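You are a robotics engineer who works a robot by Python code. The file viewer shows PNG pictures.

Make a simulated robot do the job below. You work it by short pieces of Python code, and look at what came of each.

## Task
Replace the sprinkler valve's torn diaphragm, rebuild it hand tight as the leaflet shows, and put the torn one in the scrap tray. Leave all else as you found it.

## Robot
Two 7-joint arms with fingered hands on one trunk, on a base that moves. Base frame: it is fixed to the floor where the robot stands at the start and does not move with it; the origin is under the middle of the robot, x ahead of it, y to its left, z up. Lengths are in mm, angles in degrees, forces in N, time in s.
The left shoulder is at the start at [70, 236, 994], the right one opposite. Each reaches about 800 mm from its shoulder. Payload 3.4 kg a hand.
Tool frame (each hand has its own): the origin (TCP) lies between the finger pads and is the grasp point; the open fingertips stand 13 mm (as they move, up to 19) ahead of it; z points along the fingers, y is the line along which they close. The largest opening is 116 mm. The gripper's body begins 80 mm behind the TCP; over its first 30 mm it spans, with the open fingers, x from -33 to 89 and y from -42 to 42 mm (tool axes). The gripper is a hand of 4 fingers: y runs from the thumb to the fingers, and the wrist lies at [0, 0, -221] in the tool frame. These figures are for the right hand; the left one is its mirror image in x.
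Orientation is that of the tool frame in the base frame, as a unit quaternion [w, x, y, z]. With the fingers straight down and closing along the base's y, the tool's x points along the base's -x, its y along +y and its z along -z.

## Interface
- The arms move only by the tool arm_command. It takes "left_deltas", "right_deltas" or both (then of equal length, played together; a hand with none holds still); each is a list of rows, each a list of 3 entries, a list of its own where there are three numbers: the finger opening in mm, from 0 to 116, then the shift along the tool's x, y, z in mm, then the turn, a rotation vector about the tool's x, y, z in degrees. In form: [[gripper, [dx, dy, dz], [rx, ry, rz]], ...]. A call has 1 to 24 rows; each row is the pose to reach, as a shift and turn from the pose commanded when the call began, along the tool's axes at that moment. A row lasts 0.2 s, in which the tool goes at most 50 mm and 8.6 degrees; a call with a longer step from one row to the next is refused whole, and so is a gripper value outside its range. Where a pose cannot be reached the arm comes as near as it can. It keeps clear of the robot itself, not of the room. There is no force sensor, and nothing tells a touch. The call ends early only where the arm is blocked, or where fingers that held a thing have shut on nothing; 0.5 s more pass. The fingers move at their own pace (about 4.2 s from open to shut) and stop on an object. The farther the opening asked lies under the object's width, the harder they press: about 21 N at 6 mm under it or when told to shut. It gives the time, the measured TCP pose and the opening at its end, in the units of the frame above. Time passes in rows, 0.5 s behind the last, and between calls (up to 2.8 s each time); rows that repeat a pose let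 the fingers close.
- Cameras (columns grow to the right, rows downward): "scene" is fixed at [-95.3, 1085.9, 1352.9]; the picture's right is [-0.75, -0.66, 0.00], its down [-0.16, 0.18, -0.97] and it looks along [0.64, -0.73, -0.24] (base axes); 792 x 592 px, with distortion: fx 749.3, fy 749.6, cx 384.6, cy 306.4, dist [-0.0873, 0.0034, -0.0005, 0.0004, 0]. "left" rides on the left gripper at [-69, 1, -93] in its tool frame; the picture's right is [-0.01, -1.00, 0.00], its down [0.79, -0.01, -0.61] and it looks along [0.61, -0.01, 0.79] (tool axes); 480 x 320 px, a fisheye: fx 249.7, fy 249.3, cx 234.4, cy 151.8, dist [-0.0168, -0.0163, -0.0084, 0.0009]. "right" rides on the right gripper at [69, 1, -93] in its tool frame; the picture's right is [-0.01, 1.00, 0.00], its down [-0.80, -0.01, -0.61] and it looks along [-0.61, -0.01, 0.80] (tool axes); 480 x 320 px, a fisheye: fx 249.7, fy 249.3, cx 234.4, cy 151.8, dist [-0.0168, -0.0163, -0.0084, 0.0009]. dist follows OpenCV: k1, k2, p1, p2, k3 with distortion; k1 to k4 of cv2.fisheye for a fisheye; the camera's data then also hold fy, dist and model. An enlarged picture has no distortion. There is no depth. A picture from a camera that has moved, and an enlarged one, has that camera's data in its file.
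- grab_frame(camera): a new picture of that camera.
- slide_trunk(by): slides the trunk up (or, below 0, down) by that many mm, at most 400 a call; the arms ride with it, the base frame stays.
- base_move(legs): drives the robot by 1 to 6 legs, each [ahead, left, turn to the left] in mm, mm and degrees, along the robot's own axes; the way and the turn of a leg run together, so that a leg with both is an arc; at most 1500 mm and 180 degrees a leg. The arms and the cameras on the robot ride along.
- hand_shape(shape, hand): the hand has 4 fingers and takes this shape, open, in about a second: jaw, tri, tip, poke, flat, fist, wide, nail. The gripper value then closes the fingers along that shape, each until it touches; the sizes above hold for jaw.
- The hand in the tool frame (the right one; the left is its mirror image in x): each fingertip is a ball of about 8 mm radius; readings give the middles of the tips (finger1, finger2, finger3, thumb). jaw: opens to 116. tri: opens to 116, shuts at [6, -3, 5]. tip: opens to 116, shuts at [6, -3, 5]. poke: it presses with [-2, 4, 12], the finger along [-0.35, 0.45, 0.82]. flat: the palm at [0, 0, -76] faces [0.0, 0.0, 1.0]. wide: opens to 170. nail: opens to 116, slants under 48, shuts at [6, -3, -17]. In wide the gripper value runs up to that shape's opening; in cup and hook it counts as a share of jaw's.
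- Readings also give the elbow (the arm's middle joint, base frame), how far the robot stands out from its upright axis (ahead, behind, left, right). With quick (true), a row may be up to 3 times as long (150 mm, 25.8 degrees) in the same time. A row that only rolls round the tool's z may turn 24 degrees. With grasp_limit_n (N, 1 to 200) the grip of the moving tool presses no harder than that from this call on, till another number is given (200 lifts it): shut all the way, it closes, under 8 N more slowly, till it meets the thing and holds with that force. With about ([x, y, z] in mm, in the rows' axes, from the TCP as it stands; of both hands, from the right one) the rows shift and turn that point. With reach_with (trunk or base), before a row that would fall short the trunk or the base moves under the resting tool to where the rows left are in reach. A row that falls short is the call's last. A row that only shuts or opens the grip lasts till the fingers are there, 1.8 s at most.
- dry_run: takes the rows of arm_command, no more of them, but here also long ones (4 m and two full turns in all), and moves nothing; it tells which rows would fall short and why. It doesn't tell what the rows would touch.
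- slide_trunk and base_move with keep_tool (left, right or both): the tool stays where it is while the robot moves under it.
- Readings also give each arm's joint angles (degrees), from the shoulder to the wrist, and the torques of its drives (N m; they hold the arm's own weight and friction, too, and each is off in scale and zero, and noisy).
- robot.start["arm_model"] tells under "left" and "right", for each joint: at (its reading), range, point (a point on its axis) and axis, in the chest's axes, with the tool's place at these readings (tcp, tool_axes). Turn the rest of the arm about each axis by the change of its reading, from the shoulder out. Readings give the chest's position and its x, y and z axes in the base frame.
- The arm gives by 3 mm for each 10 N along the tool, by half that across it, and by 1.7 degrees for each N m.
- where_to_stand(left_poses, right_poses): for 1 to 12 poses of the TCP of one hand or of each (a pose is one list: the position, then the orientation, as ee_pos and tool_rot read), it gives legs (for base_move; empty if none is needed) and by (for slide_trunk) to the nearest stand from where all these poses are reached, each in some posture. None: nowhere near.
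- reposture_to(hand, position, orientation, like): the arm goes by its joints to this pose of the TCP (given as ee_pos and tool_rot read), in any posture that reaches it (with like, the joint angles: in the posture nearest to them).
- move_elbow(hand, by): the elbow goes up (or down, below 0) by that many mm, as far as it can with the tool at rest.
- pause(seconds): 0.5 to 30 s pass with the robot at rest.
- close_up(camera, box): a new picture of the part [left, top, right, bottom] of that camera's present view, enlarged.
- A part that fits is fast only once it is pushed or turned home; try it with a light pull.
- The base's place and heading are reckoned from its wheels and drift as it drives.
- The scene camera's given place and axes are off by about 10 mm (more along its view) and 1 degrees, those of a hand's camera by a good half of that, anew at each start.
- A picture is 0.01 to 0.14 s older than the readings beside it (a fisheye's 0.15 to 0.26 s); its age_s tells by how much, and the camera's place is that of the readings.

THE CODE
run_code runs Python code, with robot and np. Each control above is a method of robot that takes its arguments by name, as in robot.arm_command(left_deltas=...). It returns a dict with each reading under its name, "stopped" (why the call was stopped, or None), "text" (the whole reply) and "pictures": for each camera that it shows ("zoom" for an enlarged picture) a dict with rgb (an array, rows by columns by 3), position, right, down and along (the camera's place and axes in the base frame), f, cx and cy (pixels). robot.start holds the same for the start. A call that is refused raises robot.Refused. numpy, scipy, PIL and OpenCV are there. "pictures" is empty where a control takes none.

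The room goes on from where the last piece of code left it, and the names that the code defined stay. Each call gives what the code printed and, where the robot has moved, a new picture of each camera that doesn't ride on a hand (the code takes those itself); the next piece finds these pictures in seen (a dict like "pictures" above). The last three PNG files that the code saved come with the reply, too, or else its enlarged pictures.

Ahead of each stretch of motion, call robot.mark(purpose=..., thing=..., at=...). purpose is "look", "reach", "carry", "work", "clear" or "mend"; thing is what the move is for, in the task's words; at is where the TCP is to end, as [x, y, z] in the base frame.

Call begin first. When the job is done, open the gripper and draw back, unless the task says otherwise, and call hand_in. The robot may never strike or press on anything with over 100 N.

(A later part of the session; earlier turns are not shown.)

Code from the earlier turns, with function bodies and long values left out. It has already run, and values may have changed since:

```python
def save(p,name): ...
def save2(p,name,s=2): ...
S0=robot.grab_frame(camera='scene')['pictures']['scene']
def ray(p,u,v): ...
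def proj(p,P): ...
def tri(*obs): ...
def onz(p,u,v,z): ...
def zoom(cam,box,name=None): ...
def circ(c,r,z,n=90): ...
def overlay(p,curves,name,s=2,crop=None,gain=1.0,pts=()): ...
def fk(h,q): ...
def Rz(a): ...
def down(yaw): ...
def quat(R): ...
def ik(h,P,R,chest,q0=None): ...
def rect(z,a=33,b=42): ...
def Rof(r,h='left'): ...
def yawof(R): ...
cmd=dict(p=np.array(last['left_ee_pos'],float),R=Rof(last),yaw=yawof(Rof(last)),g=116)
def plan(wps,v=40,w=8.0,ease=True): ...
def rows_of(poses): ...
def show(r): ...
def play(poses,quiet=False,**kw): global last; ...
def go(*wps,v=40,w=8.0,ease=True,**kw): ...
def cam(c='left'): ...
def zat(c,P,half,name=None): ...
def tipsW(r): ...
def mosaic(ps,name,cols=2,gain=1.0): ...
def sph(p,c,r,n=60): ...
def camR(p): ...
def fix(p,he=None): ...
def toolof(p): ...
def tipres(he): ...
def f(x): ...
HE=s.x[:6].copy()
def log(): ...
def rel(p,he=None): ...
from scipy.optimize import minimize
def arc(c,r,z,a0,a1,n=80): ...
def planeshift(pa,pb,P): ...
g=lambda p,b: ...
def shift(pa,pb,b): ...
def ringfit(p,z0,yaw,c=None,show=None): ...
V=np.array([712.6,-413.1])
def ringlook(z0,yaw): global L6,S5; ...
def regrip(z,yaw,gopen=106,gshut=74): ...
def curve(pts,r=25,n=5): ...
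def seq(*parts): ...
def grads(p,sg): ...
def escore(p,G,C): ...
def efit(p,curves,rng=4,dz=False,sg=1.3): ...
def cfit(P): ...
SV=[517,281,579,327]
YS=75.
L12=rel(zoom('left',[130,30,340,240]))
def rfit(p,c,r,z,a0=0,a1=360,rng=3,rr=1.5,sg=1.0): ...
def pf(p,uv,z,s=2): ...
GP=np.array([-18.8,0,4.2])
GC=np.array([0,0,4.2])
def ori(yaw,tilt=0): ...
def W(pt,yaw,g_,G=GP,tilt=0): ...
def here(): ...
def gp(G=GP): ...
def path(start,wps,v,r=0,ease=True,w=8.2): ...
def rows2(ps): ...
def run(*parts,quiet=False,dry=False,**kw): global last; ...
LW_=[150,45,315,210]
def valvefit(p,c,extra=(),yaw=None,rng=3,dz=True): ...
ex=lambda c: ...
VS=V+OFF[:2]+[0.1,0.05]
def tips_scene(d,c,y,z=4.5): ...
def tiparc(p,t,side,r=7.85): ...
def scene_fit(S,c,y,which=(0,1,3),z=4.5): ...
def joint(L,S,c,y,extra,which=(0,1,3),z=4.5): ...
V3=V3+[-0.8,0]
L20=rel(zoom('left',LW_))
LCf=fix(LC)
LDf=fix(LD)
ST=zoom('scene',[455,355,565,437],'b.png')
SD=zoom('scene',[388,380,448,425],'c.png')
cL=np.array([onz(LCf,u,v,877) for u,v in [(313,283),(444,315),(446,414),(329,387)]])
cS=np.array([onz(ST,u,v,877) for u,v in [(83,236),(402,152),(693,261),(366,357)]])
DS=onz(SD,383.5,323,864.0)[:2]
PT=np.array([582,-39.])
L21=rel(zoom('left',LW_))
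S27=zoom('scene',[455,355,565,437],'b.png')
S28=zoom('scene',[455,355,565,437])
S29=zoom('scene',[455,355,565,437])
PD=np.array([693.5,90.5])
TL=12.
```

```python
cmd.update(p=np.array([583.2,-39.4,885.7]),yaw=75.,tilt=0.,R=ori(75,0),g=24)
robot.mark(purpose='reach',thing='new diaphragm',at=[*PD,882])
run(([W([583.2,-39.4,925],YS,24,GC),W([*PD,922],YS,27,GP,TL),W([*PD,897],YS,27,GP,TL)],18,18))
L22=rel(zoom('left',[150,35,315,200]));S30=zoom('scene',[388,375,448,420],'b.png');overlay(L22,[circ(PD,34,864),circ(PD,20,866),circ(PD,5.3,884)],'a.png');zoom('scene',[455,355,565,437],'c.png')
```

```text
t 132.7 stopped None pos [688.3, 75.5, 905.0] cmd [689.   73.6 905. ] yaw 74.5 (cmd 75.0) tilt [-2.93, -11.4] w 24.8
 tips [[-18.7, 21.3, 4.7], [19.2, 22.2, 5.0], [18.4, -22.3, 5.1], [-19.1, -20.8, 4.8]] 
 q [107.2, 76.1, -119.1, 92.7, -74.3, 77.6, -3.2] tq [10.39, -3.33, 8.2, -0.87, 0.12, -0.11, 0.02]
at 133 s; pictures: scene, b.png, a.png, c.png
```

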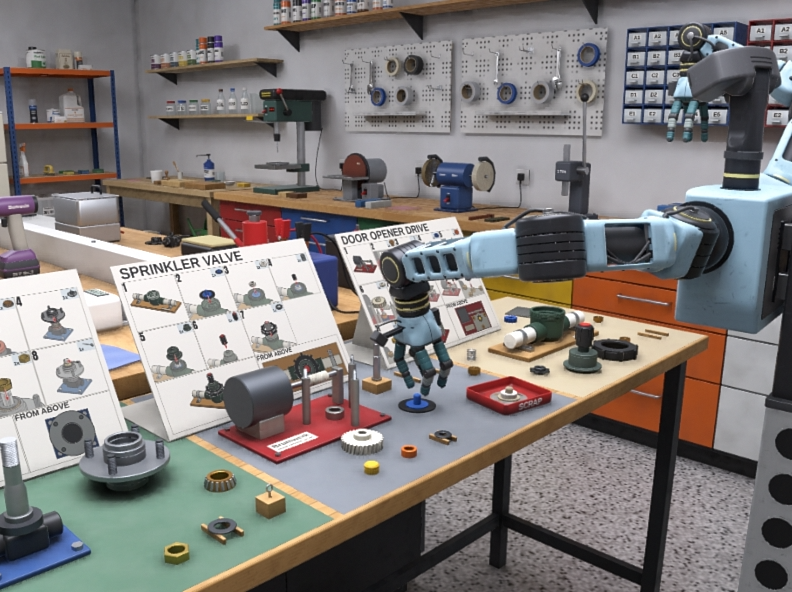

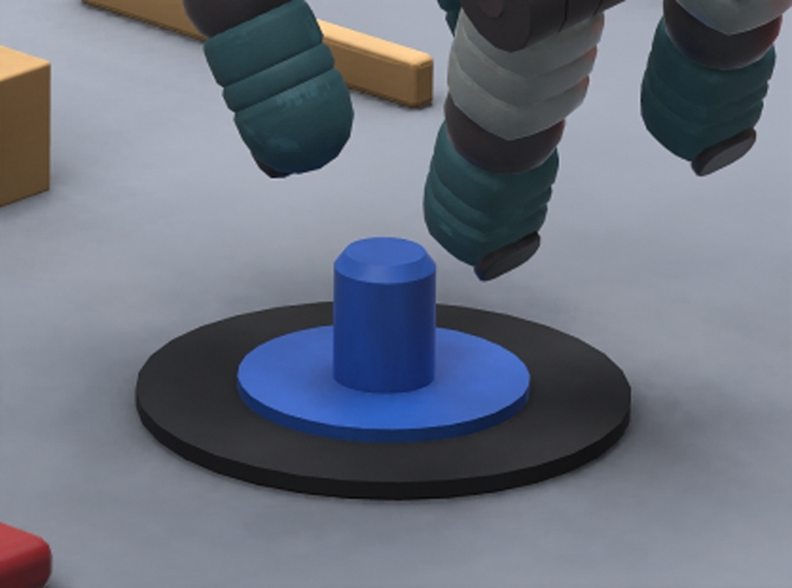

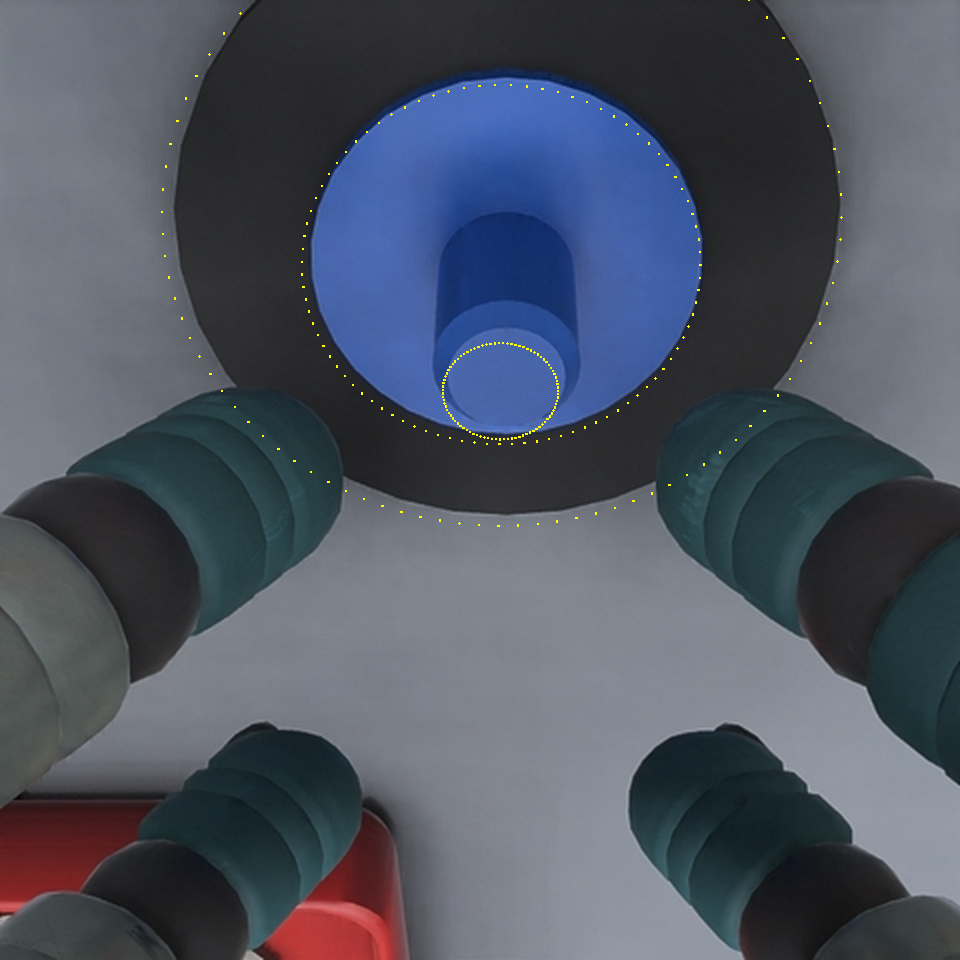

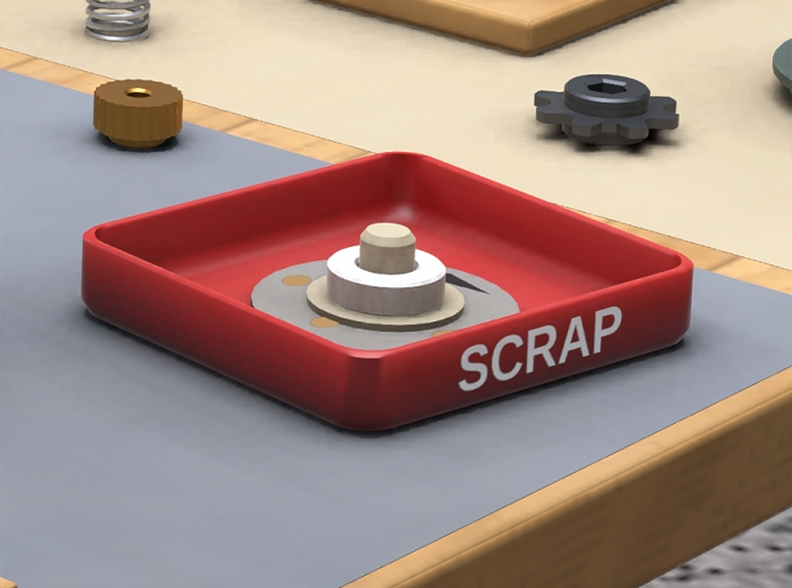

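```python
def tips_scene(d,c,y,z=4.5):
    T=cmd['p']+np.array([[-19,y,z],[19,y,z],[19,-y,z],[-18.5,-y,z]])@cmd['R'].T
    return T-d-np.r_[c,0]+SREF
def joint2(L,S,c,y,curves,which=(0,1,3),z=4.6,rng=3):
    x,a,b,sc=scene_fit(S,c,y,which,z);dz=0
    for i in range(3):
        cs=[k+[0,0,dz] for k in curves];d=efit(L,cs,rng=rng);d[2]=dz;dz=(-x[1]-d[:2]@b[:2])/b[2]
    print('hand cam d',d.round(2).tolist(),'dz',round(dz,2),'scene right: seen %.2f, expected %.2f'%(x[0],-d@a))
    overlay(L,[k+[d[0],d[1],0] for k in cs],'a.png',gain=1.2);overlay(S,sc,'b.png',gain=1.3,s=1)
    return np.r_[d[:2],dz]
SREF=np.r_[DS,0]
dcs=lambda c:[arc(c,34,864,YS+40,YS+120),arc(c,34,864,YS-120,YS-40),arc(c,34,864,YS+155,YS+205),circ(c,20,866,150)]
d=joint2(L22,S30,PD,21.2,dcs(PD));print(efit(L22,dcs(PD),dz=True).round(2).tolist())
```

```text
hand cam d [0.2, 0.73, -0.96] dz -0.68 scene right: seen 0.00, expected 0.60
[0.32, -0.79, -2.95]
at 133 s; pictures: a.png, b.png
```

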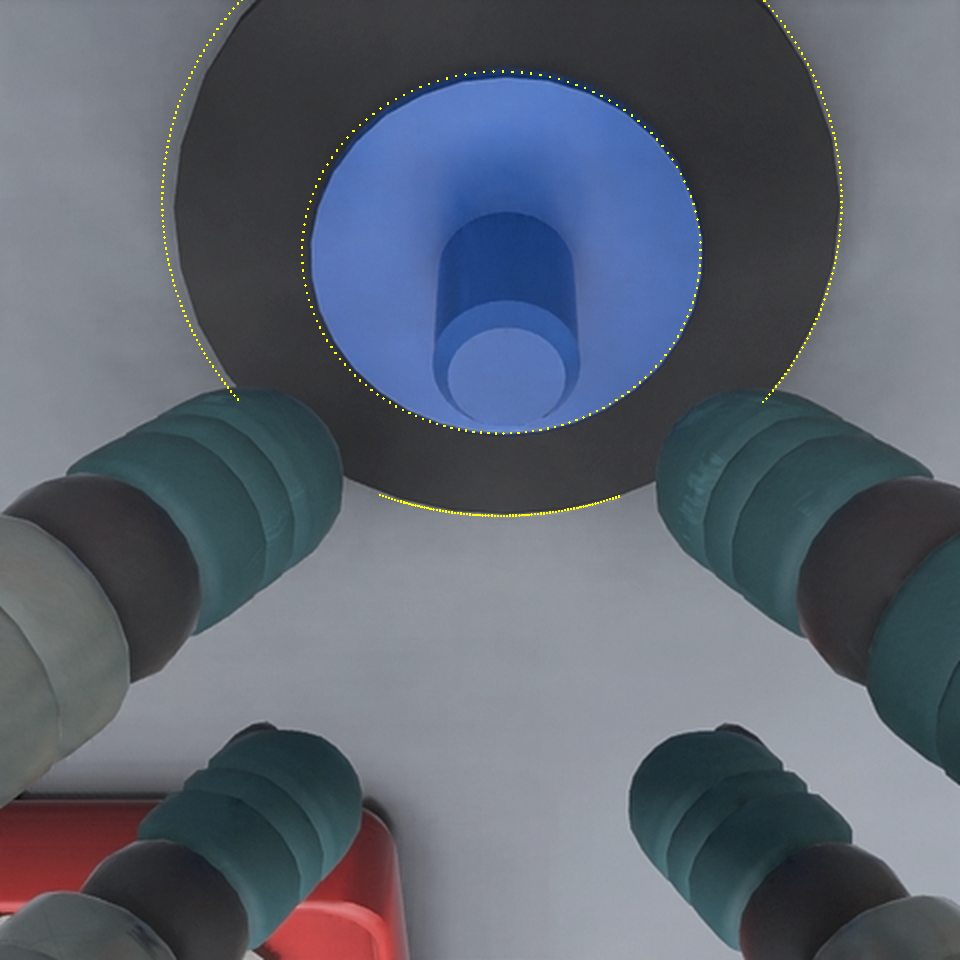

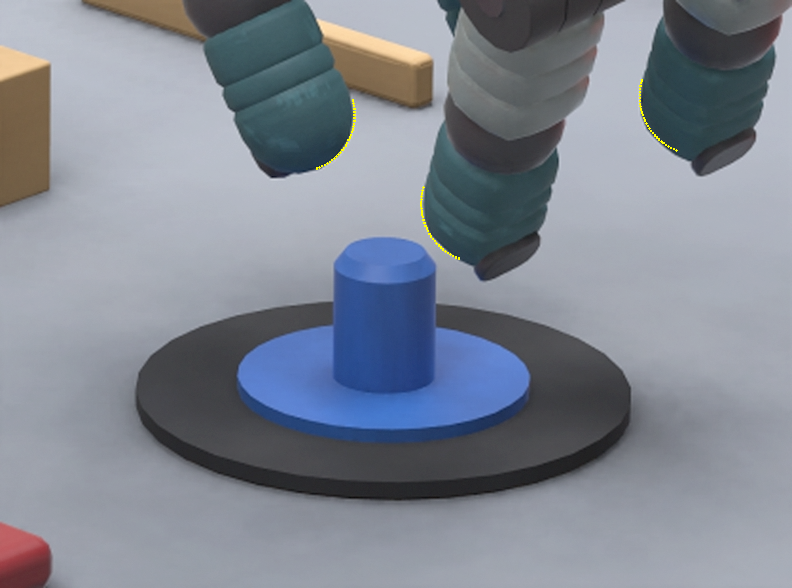

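```python
HE[:3]+=-1.7*np.array([0,-.105,.994])
re=lambda p:dict(fix(p['raw']),raw=p['raw'])
L22=re(L22);dcs=lambda c:[arc(c,33.85,864,YS+40,YS+120),arc(c,33.85,864,YS-120,YS-40),arc(c,33.85,864,YS+160,YS+200),arc(c,19.9,866,YS-110,YS+110,150)]
d=joint2(L22,S30,PD,21.2,dcs(PD))
PD=PD+d[:2];DZD=d[2]
run(([W([*PD,891],YS,27,GP,TL),W([*PD,877.5+DZD],YS,27,GP,TL)],5))
LP_=[140,10,330,200]
L23=rel(zoom('left',LP_));S31=zoom('scene',[388,375,448,420]);d=joint2(L23,S31,PD,21.2,[arc(PD,33.85,864,YS-80,YS+80,150),arc(PD,33.85,864,YS+150,YS+210),arc(PD,19.9,866,YS-80,YS+80,150)])
```

```text
hand cam d [0.76, 0.86, -0.77] dz -0.77 scene right: seen 0.00, expected 1.13
t 134.4 stopped None pos [689.0, 77.4, 884.9] cmd [689.7  74.4 884.7] yaw 74.5 (cmd 75.0) tilt [-3.03, -11.46] w 24.8
 tips [[-18.7, 21.3, 4.7], [19.2, 22.2, 5.0], [18.4, -22.3, 5.1], [-19.1, -20.8, 4.8]] 
 q [104.4, 75.2, -119.7, 91.4, -74.3, 74.4, -4.2] tq [9.4, -4.26, 8.53, -0.91, 0.2, -0.15, 0.04]
hand cam d [0.11, -1.03, 0.09] dz 0.09 scene right: seen -1.60, expected -0.54
at 134 s; pictures: scene, a.png, b.png
```

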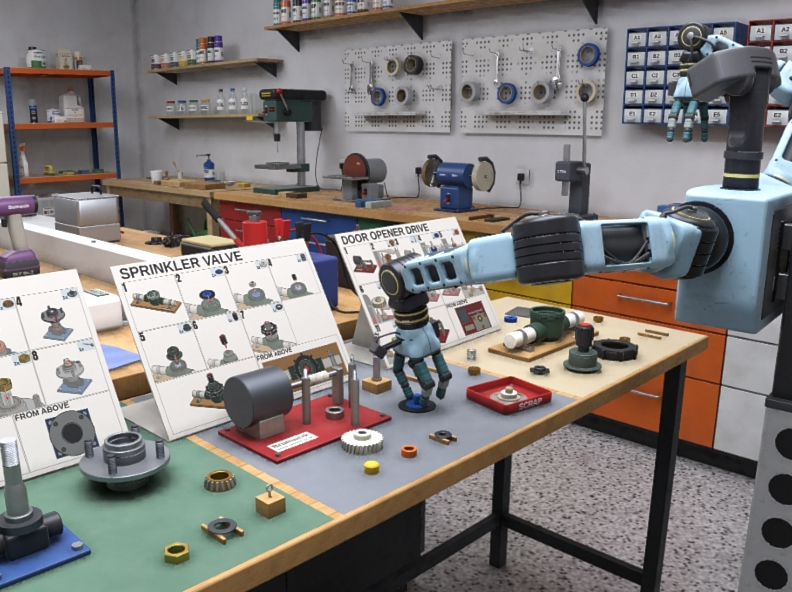

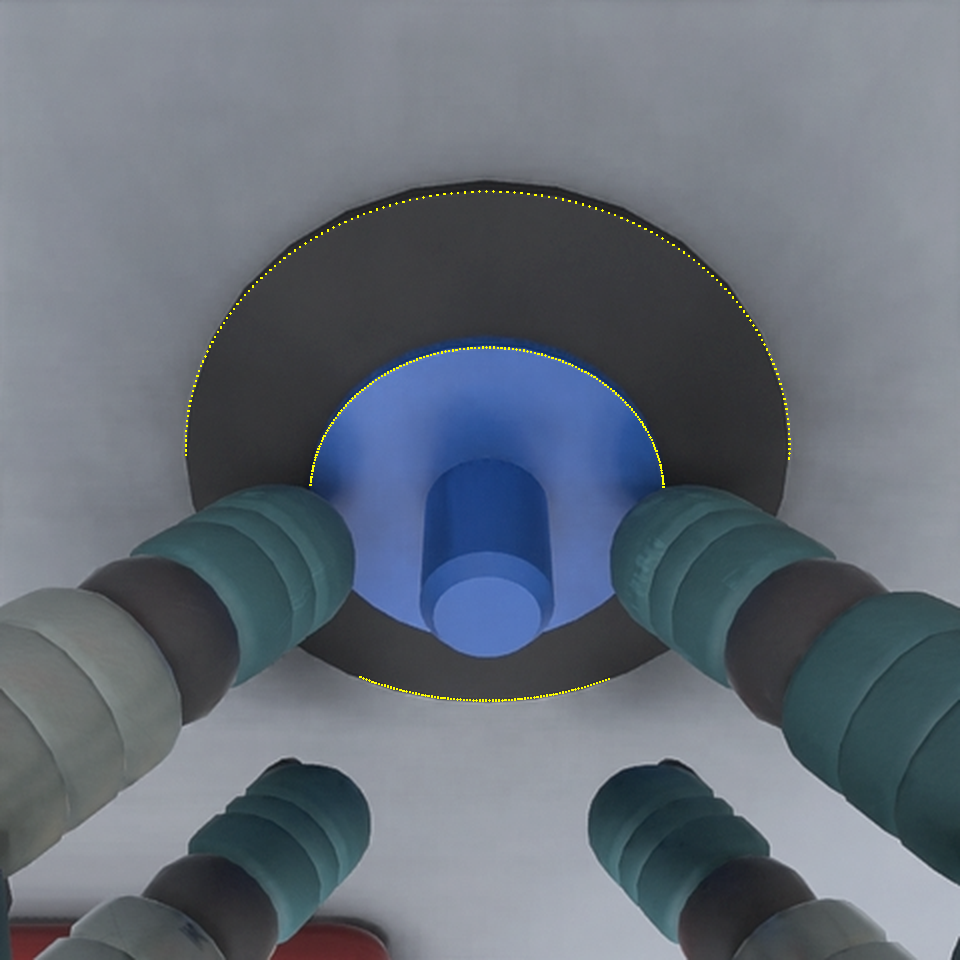

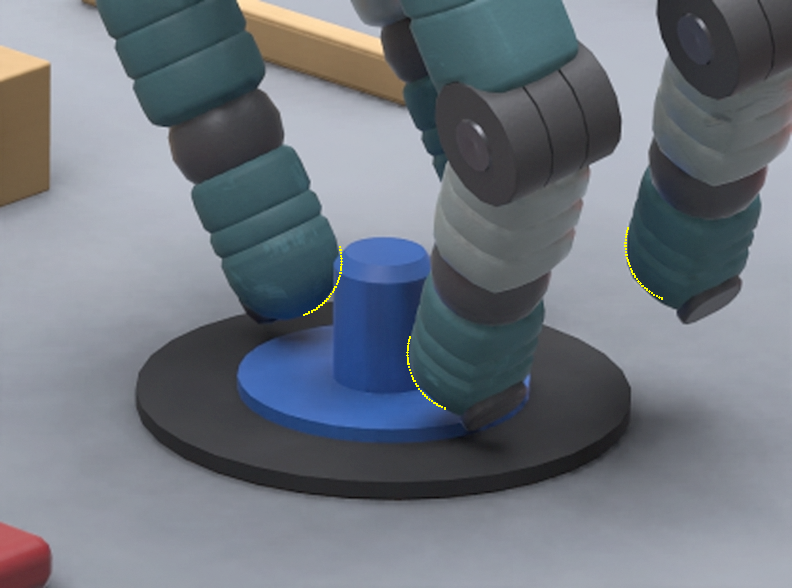

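```python
PD=PD+[-0.05,-1.15];ZD=877.2
run(([W([*PD,ZD],YS,22,GP,TL)],2),([W([*PD,ZD],YS,0,GP,TL)],2),grasp_limit_n=12)
L24=rel(zoom('left',LP_));S32=zoom('scene',[388,375,448,420])
robot.mark(purpose='carry',thing='new diaphragm',at=[*V,955])
run(([W([*PD,ZD+18],YS,0,GP,TL)],7))
L25=rel(zoom('left',LP_));S33=zoom('scene',[388,375,448,420]);mosaic([L24,L25],'a.png');mosaic([S32,S33],'b.png',gain=1.2)
```

```text
t 136.2 stopped None pos [688.0, 76.2, 885.3] cmd [689.7  73.3 885.2] yaw 74.5 (cmd 75.0) tilt [-2.93, -11.4] w 5.7
 tips [[-19.3, 13.7, 3.9], [19.2, 7.3, 3.9], [20.1, -4.4, 3.9], [-19.1, -11.2, 3.2]] 
 q [104.4, 75.1, -119.6, 91.6, -74.4, 74.5, -3.9] tq [9.6, -3.62, 8.57, -0.98, 0.16, -0.04, 0.0]
t 137.5 stopped None pos [689.0, 76.4, 902.8] cmd [689.7  73.3 903.2] yaw 74.5 (cmd 75.0) tilt [-2.85, -11.33] w 5.8
 tips [[-19.3, 13.7, 3.9], [19.2, 7.3, 3.9], [20.1, -4.4, 3.9], [-18.7, -9.0, 4.3]] 
 q [106.1, 76.0, -118.2, 92.4, -74.5, 77.4, -3.2] tq [10.31, -3.75, 8.86, -0.91, 0.26, 0.06, -0.01]
at 137 s; pictures: scene, a.png, b.png
```

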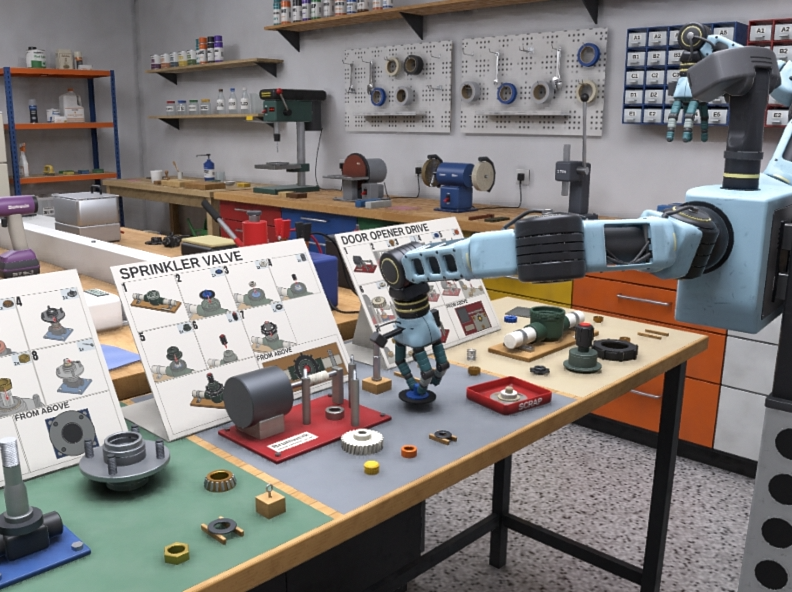

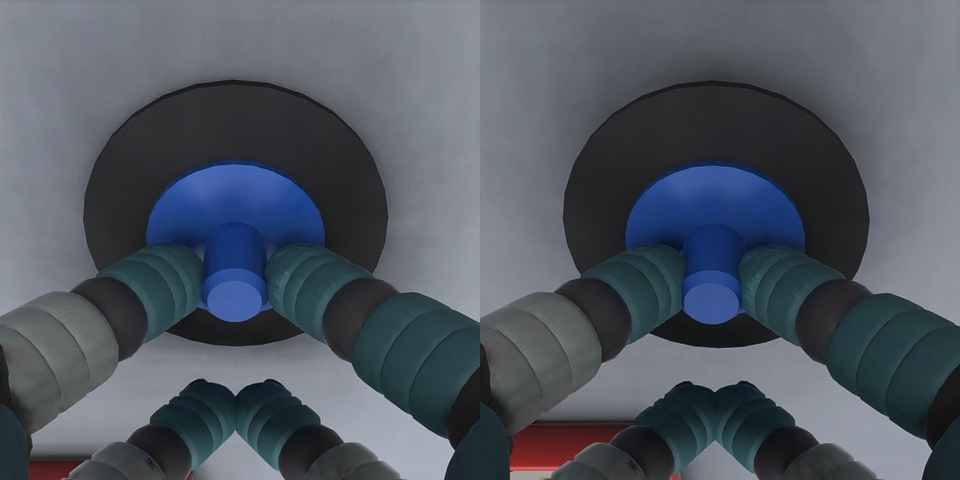

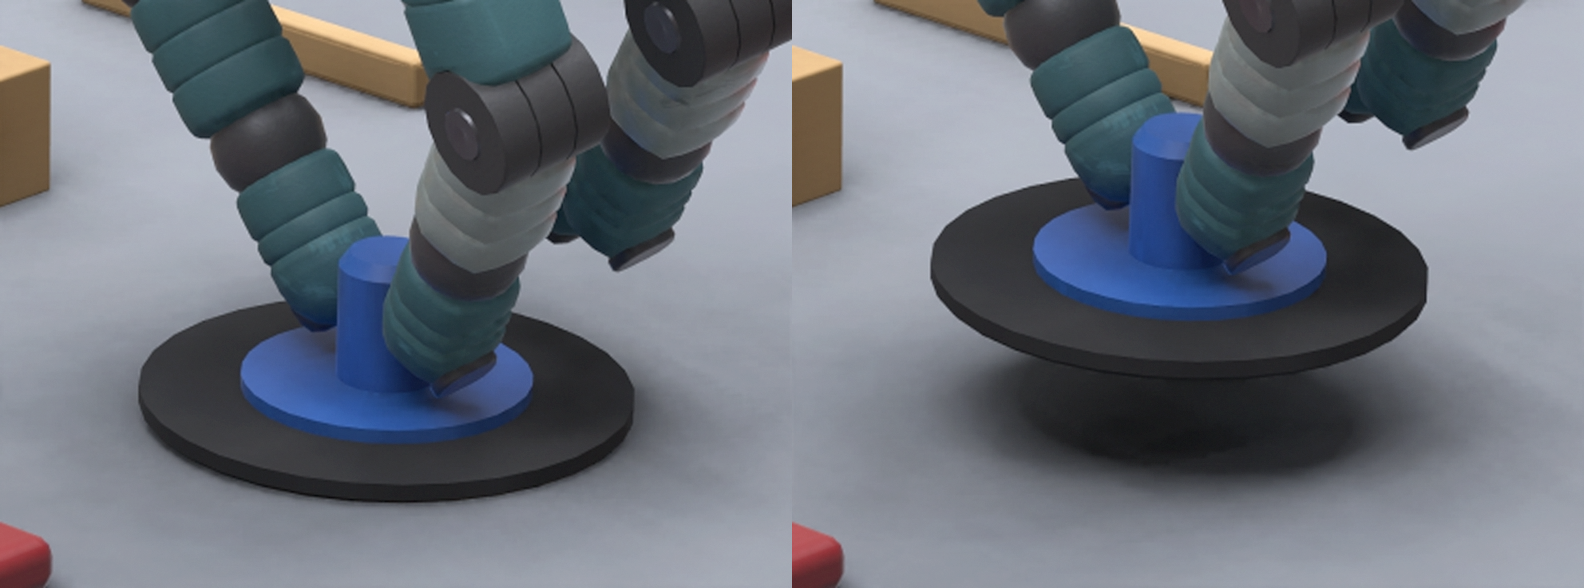

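```python
V4=np.array([713.,-412.])
run(([W([*PD+[0,-10],975],YS,0,GP,TL),W([*V4,985],YS,0,GP,TL),W([*V4,963],YS,0,GP,TL)],30,45))
LP2=[140,0,330,170]
L26=rel(zoom('left',LP2));S34=zoom('scene',SV);save2(L26,'a.png');overlay(S34,[circ(VS,33.85,947.7),circ(VS,33.85,950.2),circ(VS,34.6,940.7)],'b.png',gain=1.4)
```

```text
t 142.8 stopped None pos [703.6, -425.8, 970.9] cmd [ 708.5 -428.9  971. ] yaw 74.6 (cmd 75.0) tilt [-3.1, -11.53] w 5.7
 tips [[-18.8, 13.1, 3.9], [19.2, 7.3, 3.9], [20.1, -4.4, 3.9], [-19.3, -11.0, 4.4]] 
 q [103.8, 2.3, -105.1, 75.2, -65.4, 70.1, 52.1] tq [15.27, 2.07, 7.95, -1.51, 0.13, -0.2, -0.01]
at 143 s; pictures: scene, a.png, b.png
```

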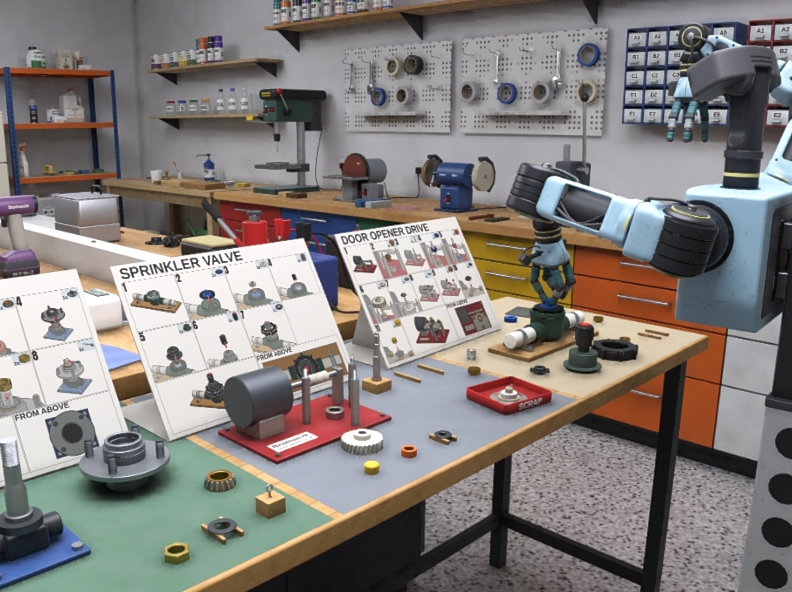

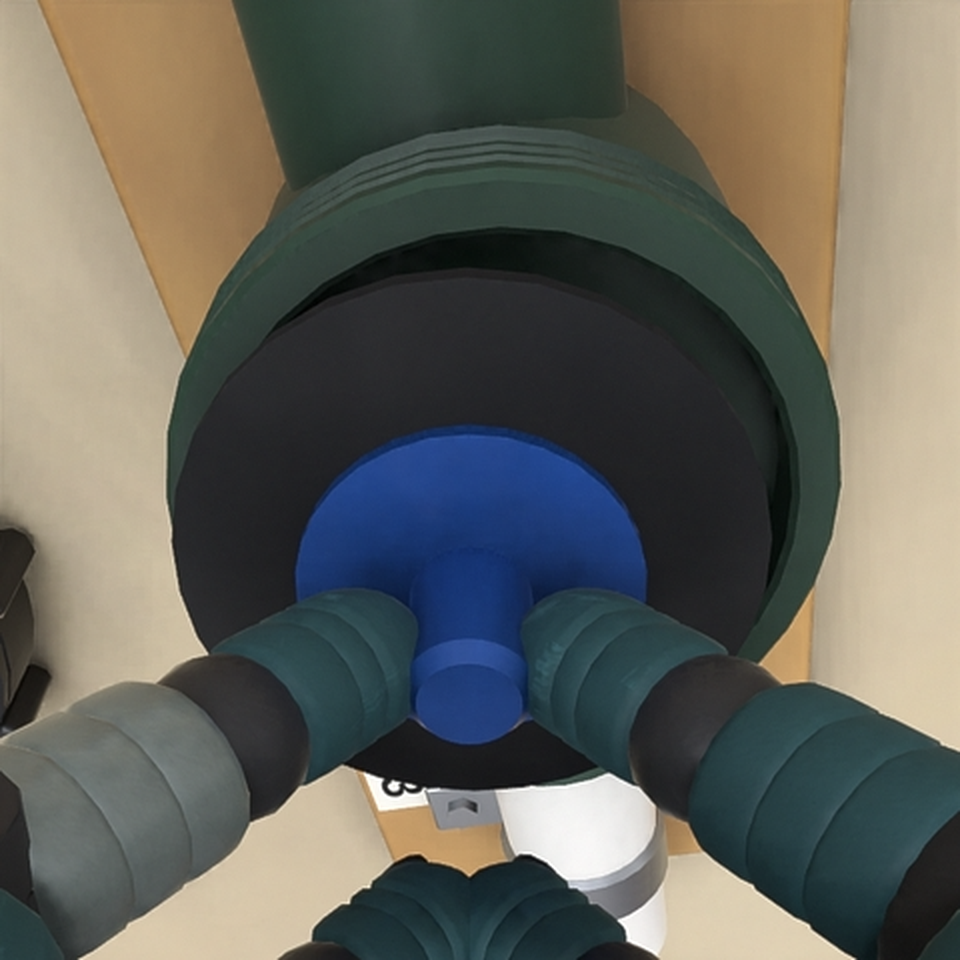

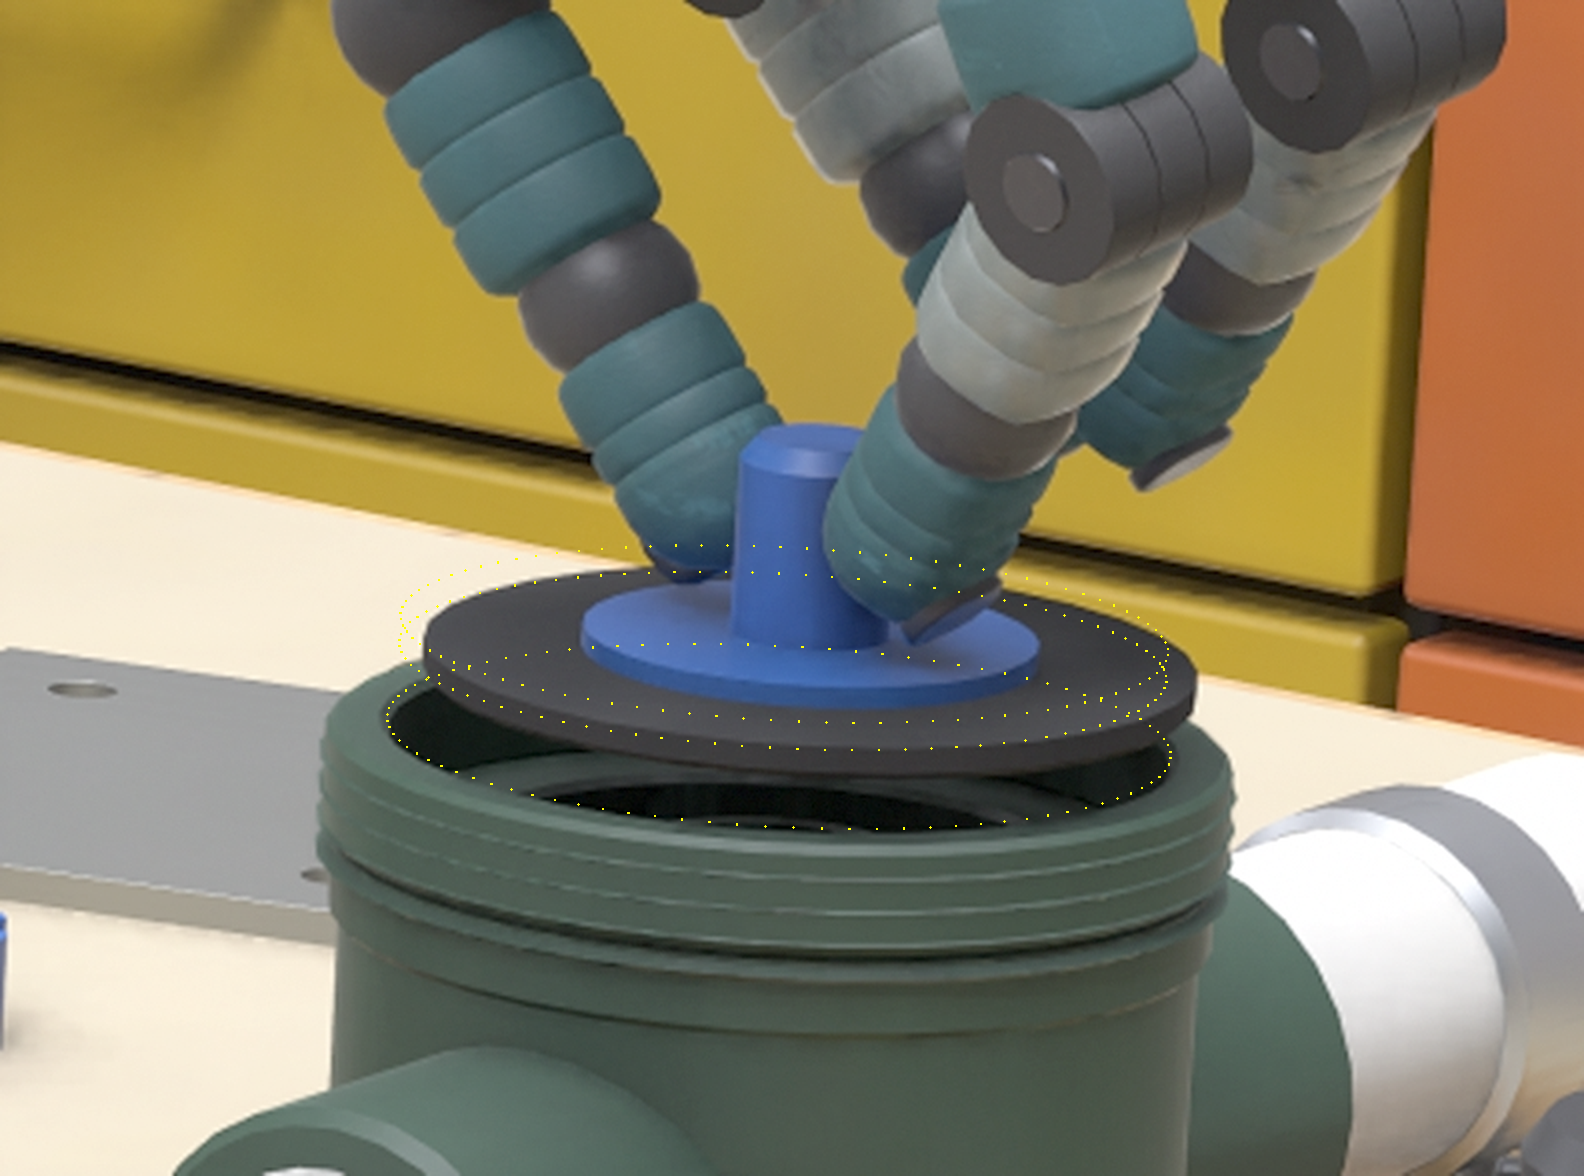

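```python
def sfit(S,curves,rng=6):
    c0=curves[0].mean(0);d=c0-S['position'];d/=np.linalg.norm(d);a=np.cross(d,[0,0,1.]);a/=np.linalg.norm(a);b=np.cross(d,a)
    G=grads(S,2);gs=np.arange(-rng,rng+.01,.4);F=lambda x:sum(escore(S,G,k+x[0]*a+x[1]*b) for k in curves)
    x0=np.array(max(((u,v) for u in gs for v in gs),key=F));G=grads(S,1.3)
    x=minimize(lambda x:-F(x),x0,method='Nelder-Mead',options=dict(initial_simplex=np.r_[[x0],x0+.2*np.eye(2)],xatol=.01)).x
    return x,a,b,[k+x[0]*a+x[1]*b for k in curves]
# the rim's edges as the hand camera sees them, from the earlier picture
q=re(L12);print(rfit(q,[712.3,-411.8],34.9,940.3,rng=.6,rr=.5).round(2).tolist(),rfit(q,[712.3,-411.8],39.5,939.5,a0=YS+90,a1=YS+270,rng=.6,rr=.5).round(2).tolist())
def rimc(c,z=0,a=75):
    y=cmd['yaw'];return [arc(c,34.95,940.3+z,y-a,y+a,140),arc(c,39.7,939.4+z,y+70,y+88,25),arc(c,39.7,939.4+z,y-88,y-70,25)]
def align(L,S,held,sheld,zb,target,G=GP):
    """held(c,z): its edges for the hand camera; sheld: for the scene; zb: commanded height of its bottom. gives the move that centres it, and its true bottom height"""
    c=gp(G)[:2];hc=held(c,zb);dh=efit(L,hc,rng=3)
    x,a,b,sc=sfit(S,sheld(VS,zb+.4));e=0
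    for i in range(3):
        tc=target(c,-e);dt=efit(L,tc,rng=6);off=(dh-dt)[:2];e=(x[1]-off@b[:2])/b[2]
    print('in hand',dh.round(2).tolist(),'held - target',off.round(2).tolist(),'bottom z %.2f'%(zb+e),'scene right: seen %.2f expected %.2f'%(x[0],off@a[:2]))
    overlay(L,[k+dh for k in hc]+[k+dt for k in tc],'a.png',gain=1.5);overlay(S,sc,'b.png',s=1,gain=1.4)
    off=off+0.5*(x[0]-off@a[:2])*a[:2]
    return -off,zb+e
dheld=lambda c,z:[arc(c,33.85,z+2.5,YS+60,YS+110,50),arc(c,33.85,z+2.5,YS-110,YS-60,50),arc(c,33.85,z+2.5,YS+155,YS+205,50),arc(c,33.85,z,YS-45,YS+45),arc(c,19.9,z+4.5,YS-80,YS+80,120)]
dsh=lambda c,z:[arc(c,33.85,z+2.5,-30,25,50),arc(c,33.85,z+2.5,210,255,50),arc(c,33.85,z,30,205,150),arc(c,20,z+4.5,-5,240,150)]
mv,zb=align(L26,S34,dheld,dsh,963-15.7,rimc);print(mv)
```

```text
[712.38, -411.44, 34.91] [712.1, -412.58, 39.94]
in hand [-1.33, 0.74, 0.0] held - target [-3.79, 0.37] bottom z 945.86 scene right: seen 2.40 expected 3.13
[ 3.5 -0.5]
at 143 s; pictures: a.png, b.png
```

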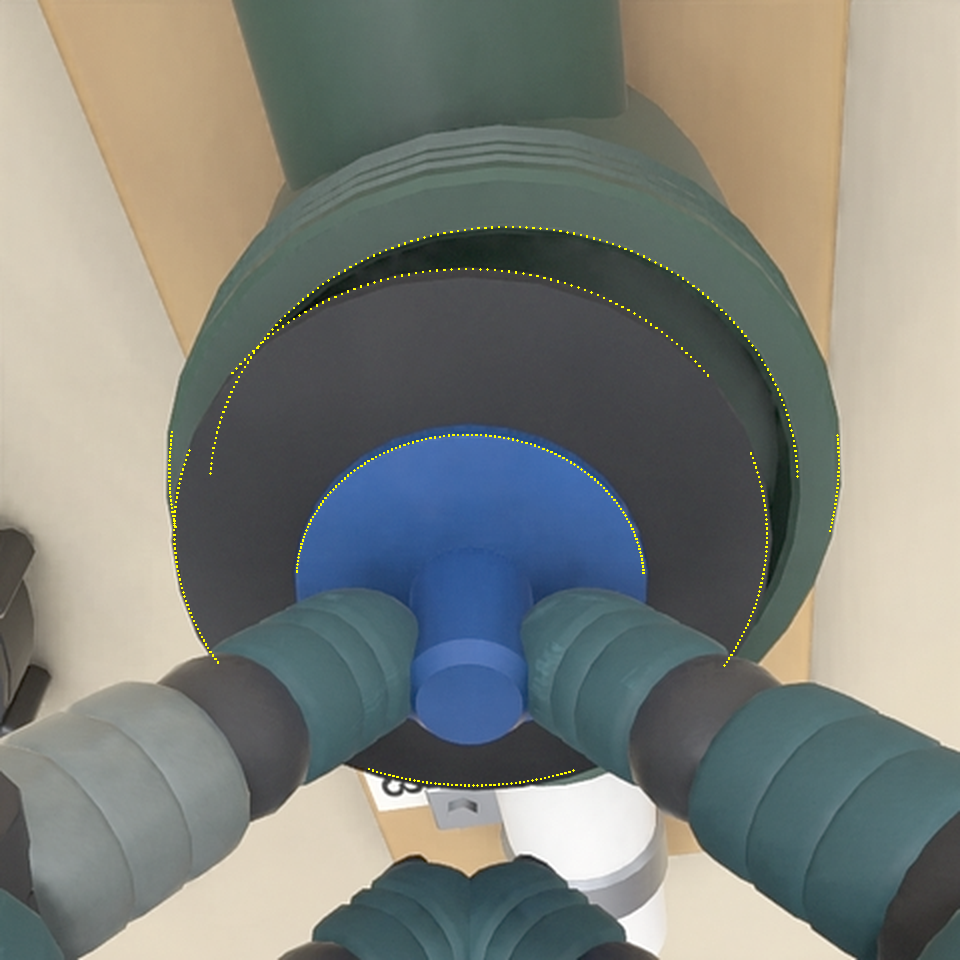

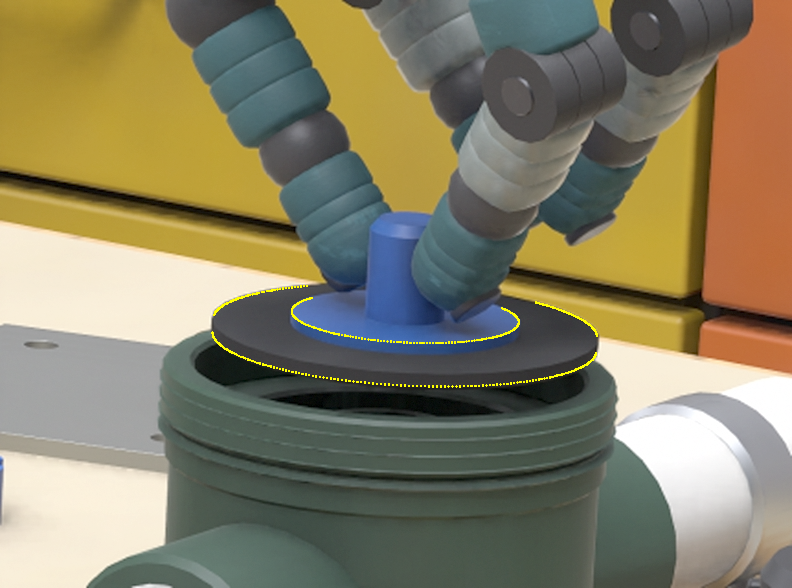

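```python
V4=V4+[2.6,-0.5]
run(([W([*V4,959],YS,0,GP,TL)],2.5,0,False))
L27=rel(zoom('left',LP2));S35=zoom('scene',SV);mv,zb=align(L27,S35,dheld,dsh,959-15.7,rimc);print(mv)
print('rim in scene',sfit(S35,[arc(VS,34.6,940.7,40,200,150),arc(VS,39.7,939.8,20,215,150)],rng=1)[0].round(2).tolist())
```

```text
t 143.6 stopped None pos [707.7, -426.4, 967.0] cmd [ 711.1 -429.4  967. ] yaw 74.6 (cmd 75.0) tilt [-3.17, -11.44] w 5.7
 tips [[-18.8, 13.1, 3.9], [19.2, 7.3, 3.9], [20.1, -4.4, 3.9], [-19.3, -11.0, 4.4]] 
 q [103.3, 1.7, -105.3, 73.9, -65.4, 70.1, 51.5] tq [14.37, 0.95, 8.28, -1.96, 0.11, -0.23, -0.02]
in hand [-1.25, 0.75, 0.0] held - target [-1.48, 0.88] bottom z 943.53 scene right: seen 0.21 expected 0.86
[ 1.2 -1. ]
rim in scene [0.25, 0.37]
at 144 s; pictures: scene, a.png, b.png
```

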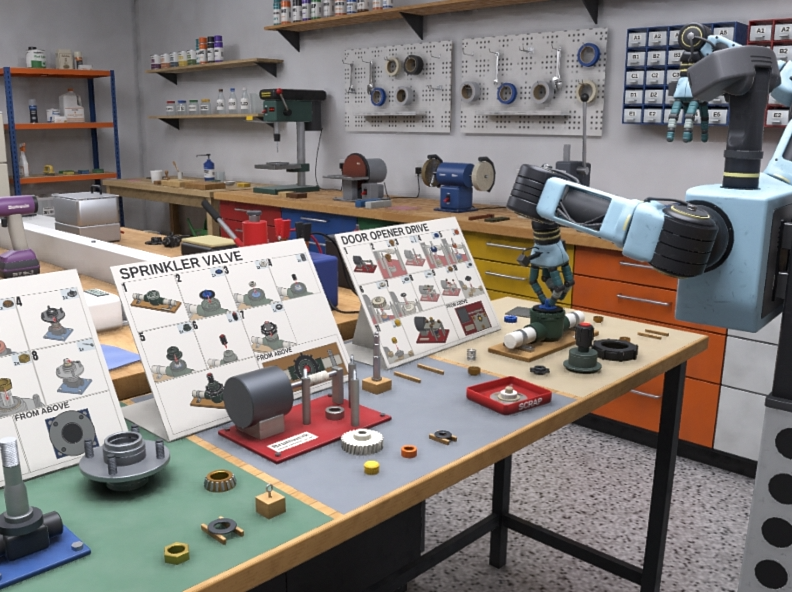

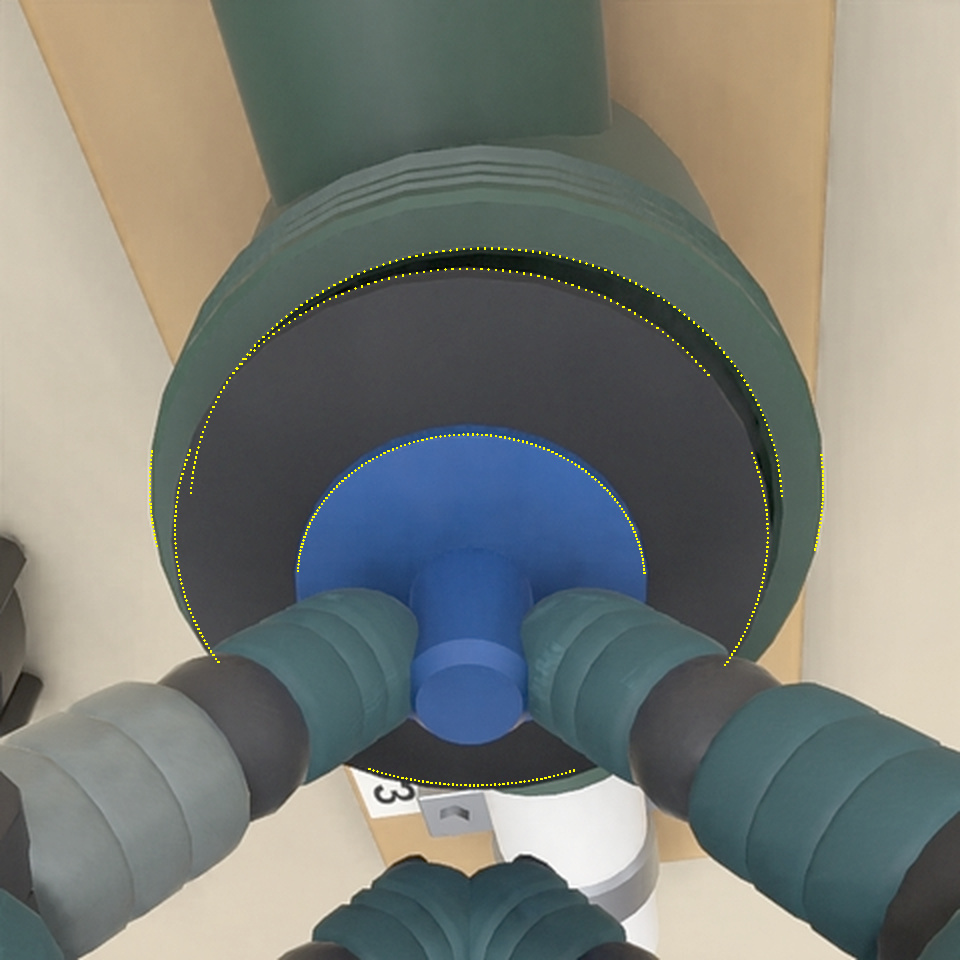

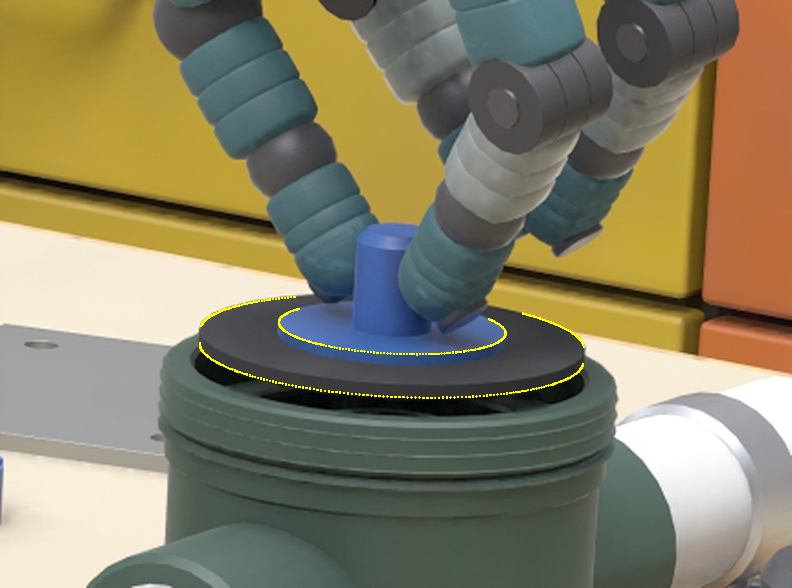

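```python
V4=V4+[1.3,-1.35]
run(([W([*V4,956.5],YS,0,GP,TL)],2,0,False))
L27=rel(zoom('left',LP2));S35=zoom('scene',SV);mv,zb=align(L27,S35,dheld,dsh,956.5-15.7,rimc);print(mv)
overlay(L27,[],'c.png',gain=1.8)
```

```text
t 144.7 stopped None pos [708.3, -427.9, 965.3] cmd [ 712.4 -430.8  964.5] yaw 74.6 (cmd 75.0) tilt [-3.17, -11.44] w 5.7
 tips [[-18.8, 13.1, 3.9], [19.2, 7.3, 3.9], [20.1, -4.4, 3.9], [-19.3, -11.0, 4.4]] 
 q [103.0, 1.2, -105.3, 73.2, -65.5, 70.1, 51.2] tq [14.54, 1.01, 8.22, -1.86, 0.21, -0.12, -0.02]
in hand [-1.26, 0.77, 0.0] held - target [0.25, -0.85] bottom z 941.66 scene right: seen -0.26 expected 0.20
[-0.4  0.7]
at 145 s; pictures: scene, a.png, b.png, c.png
```

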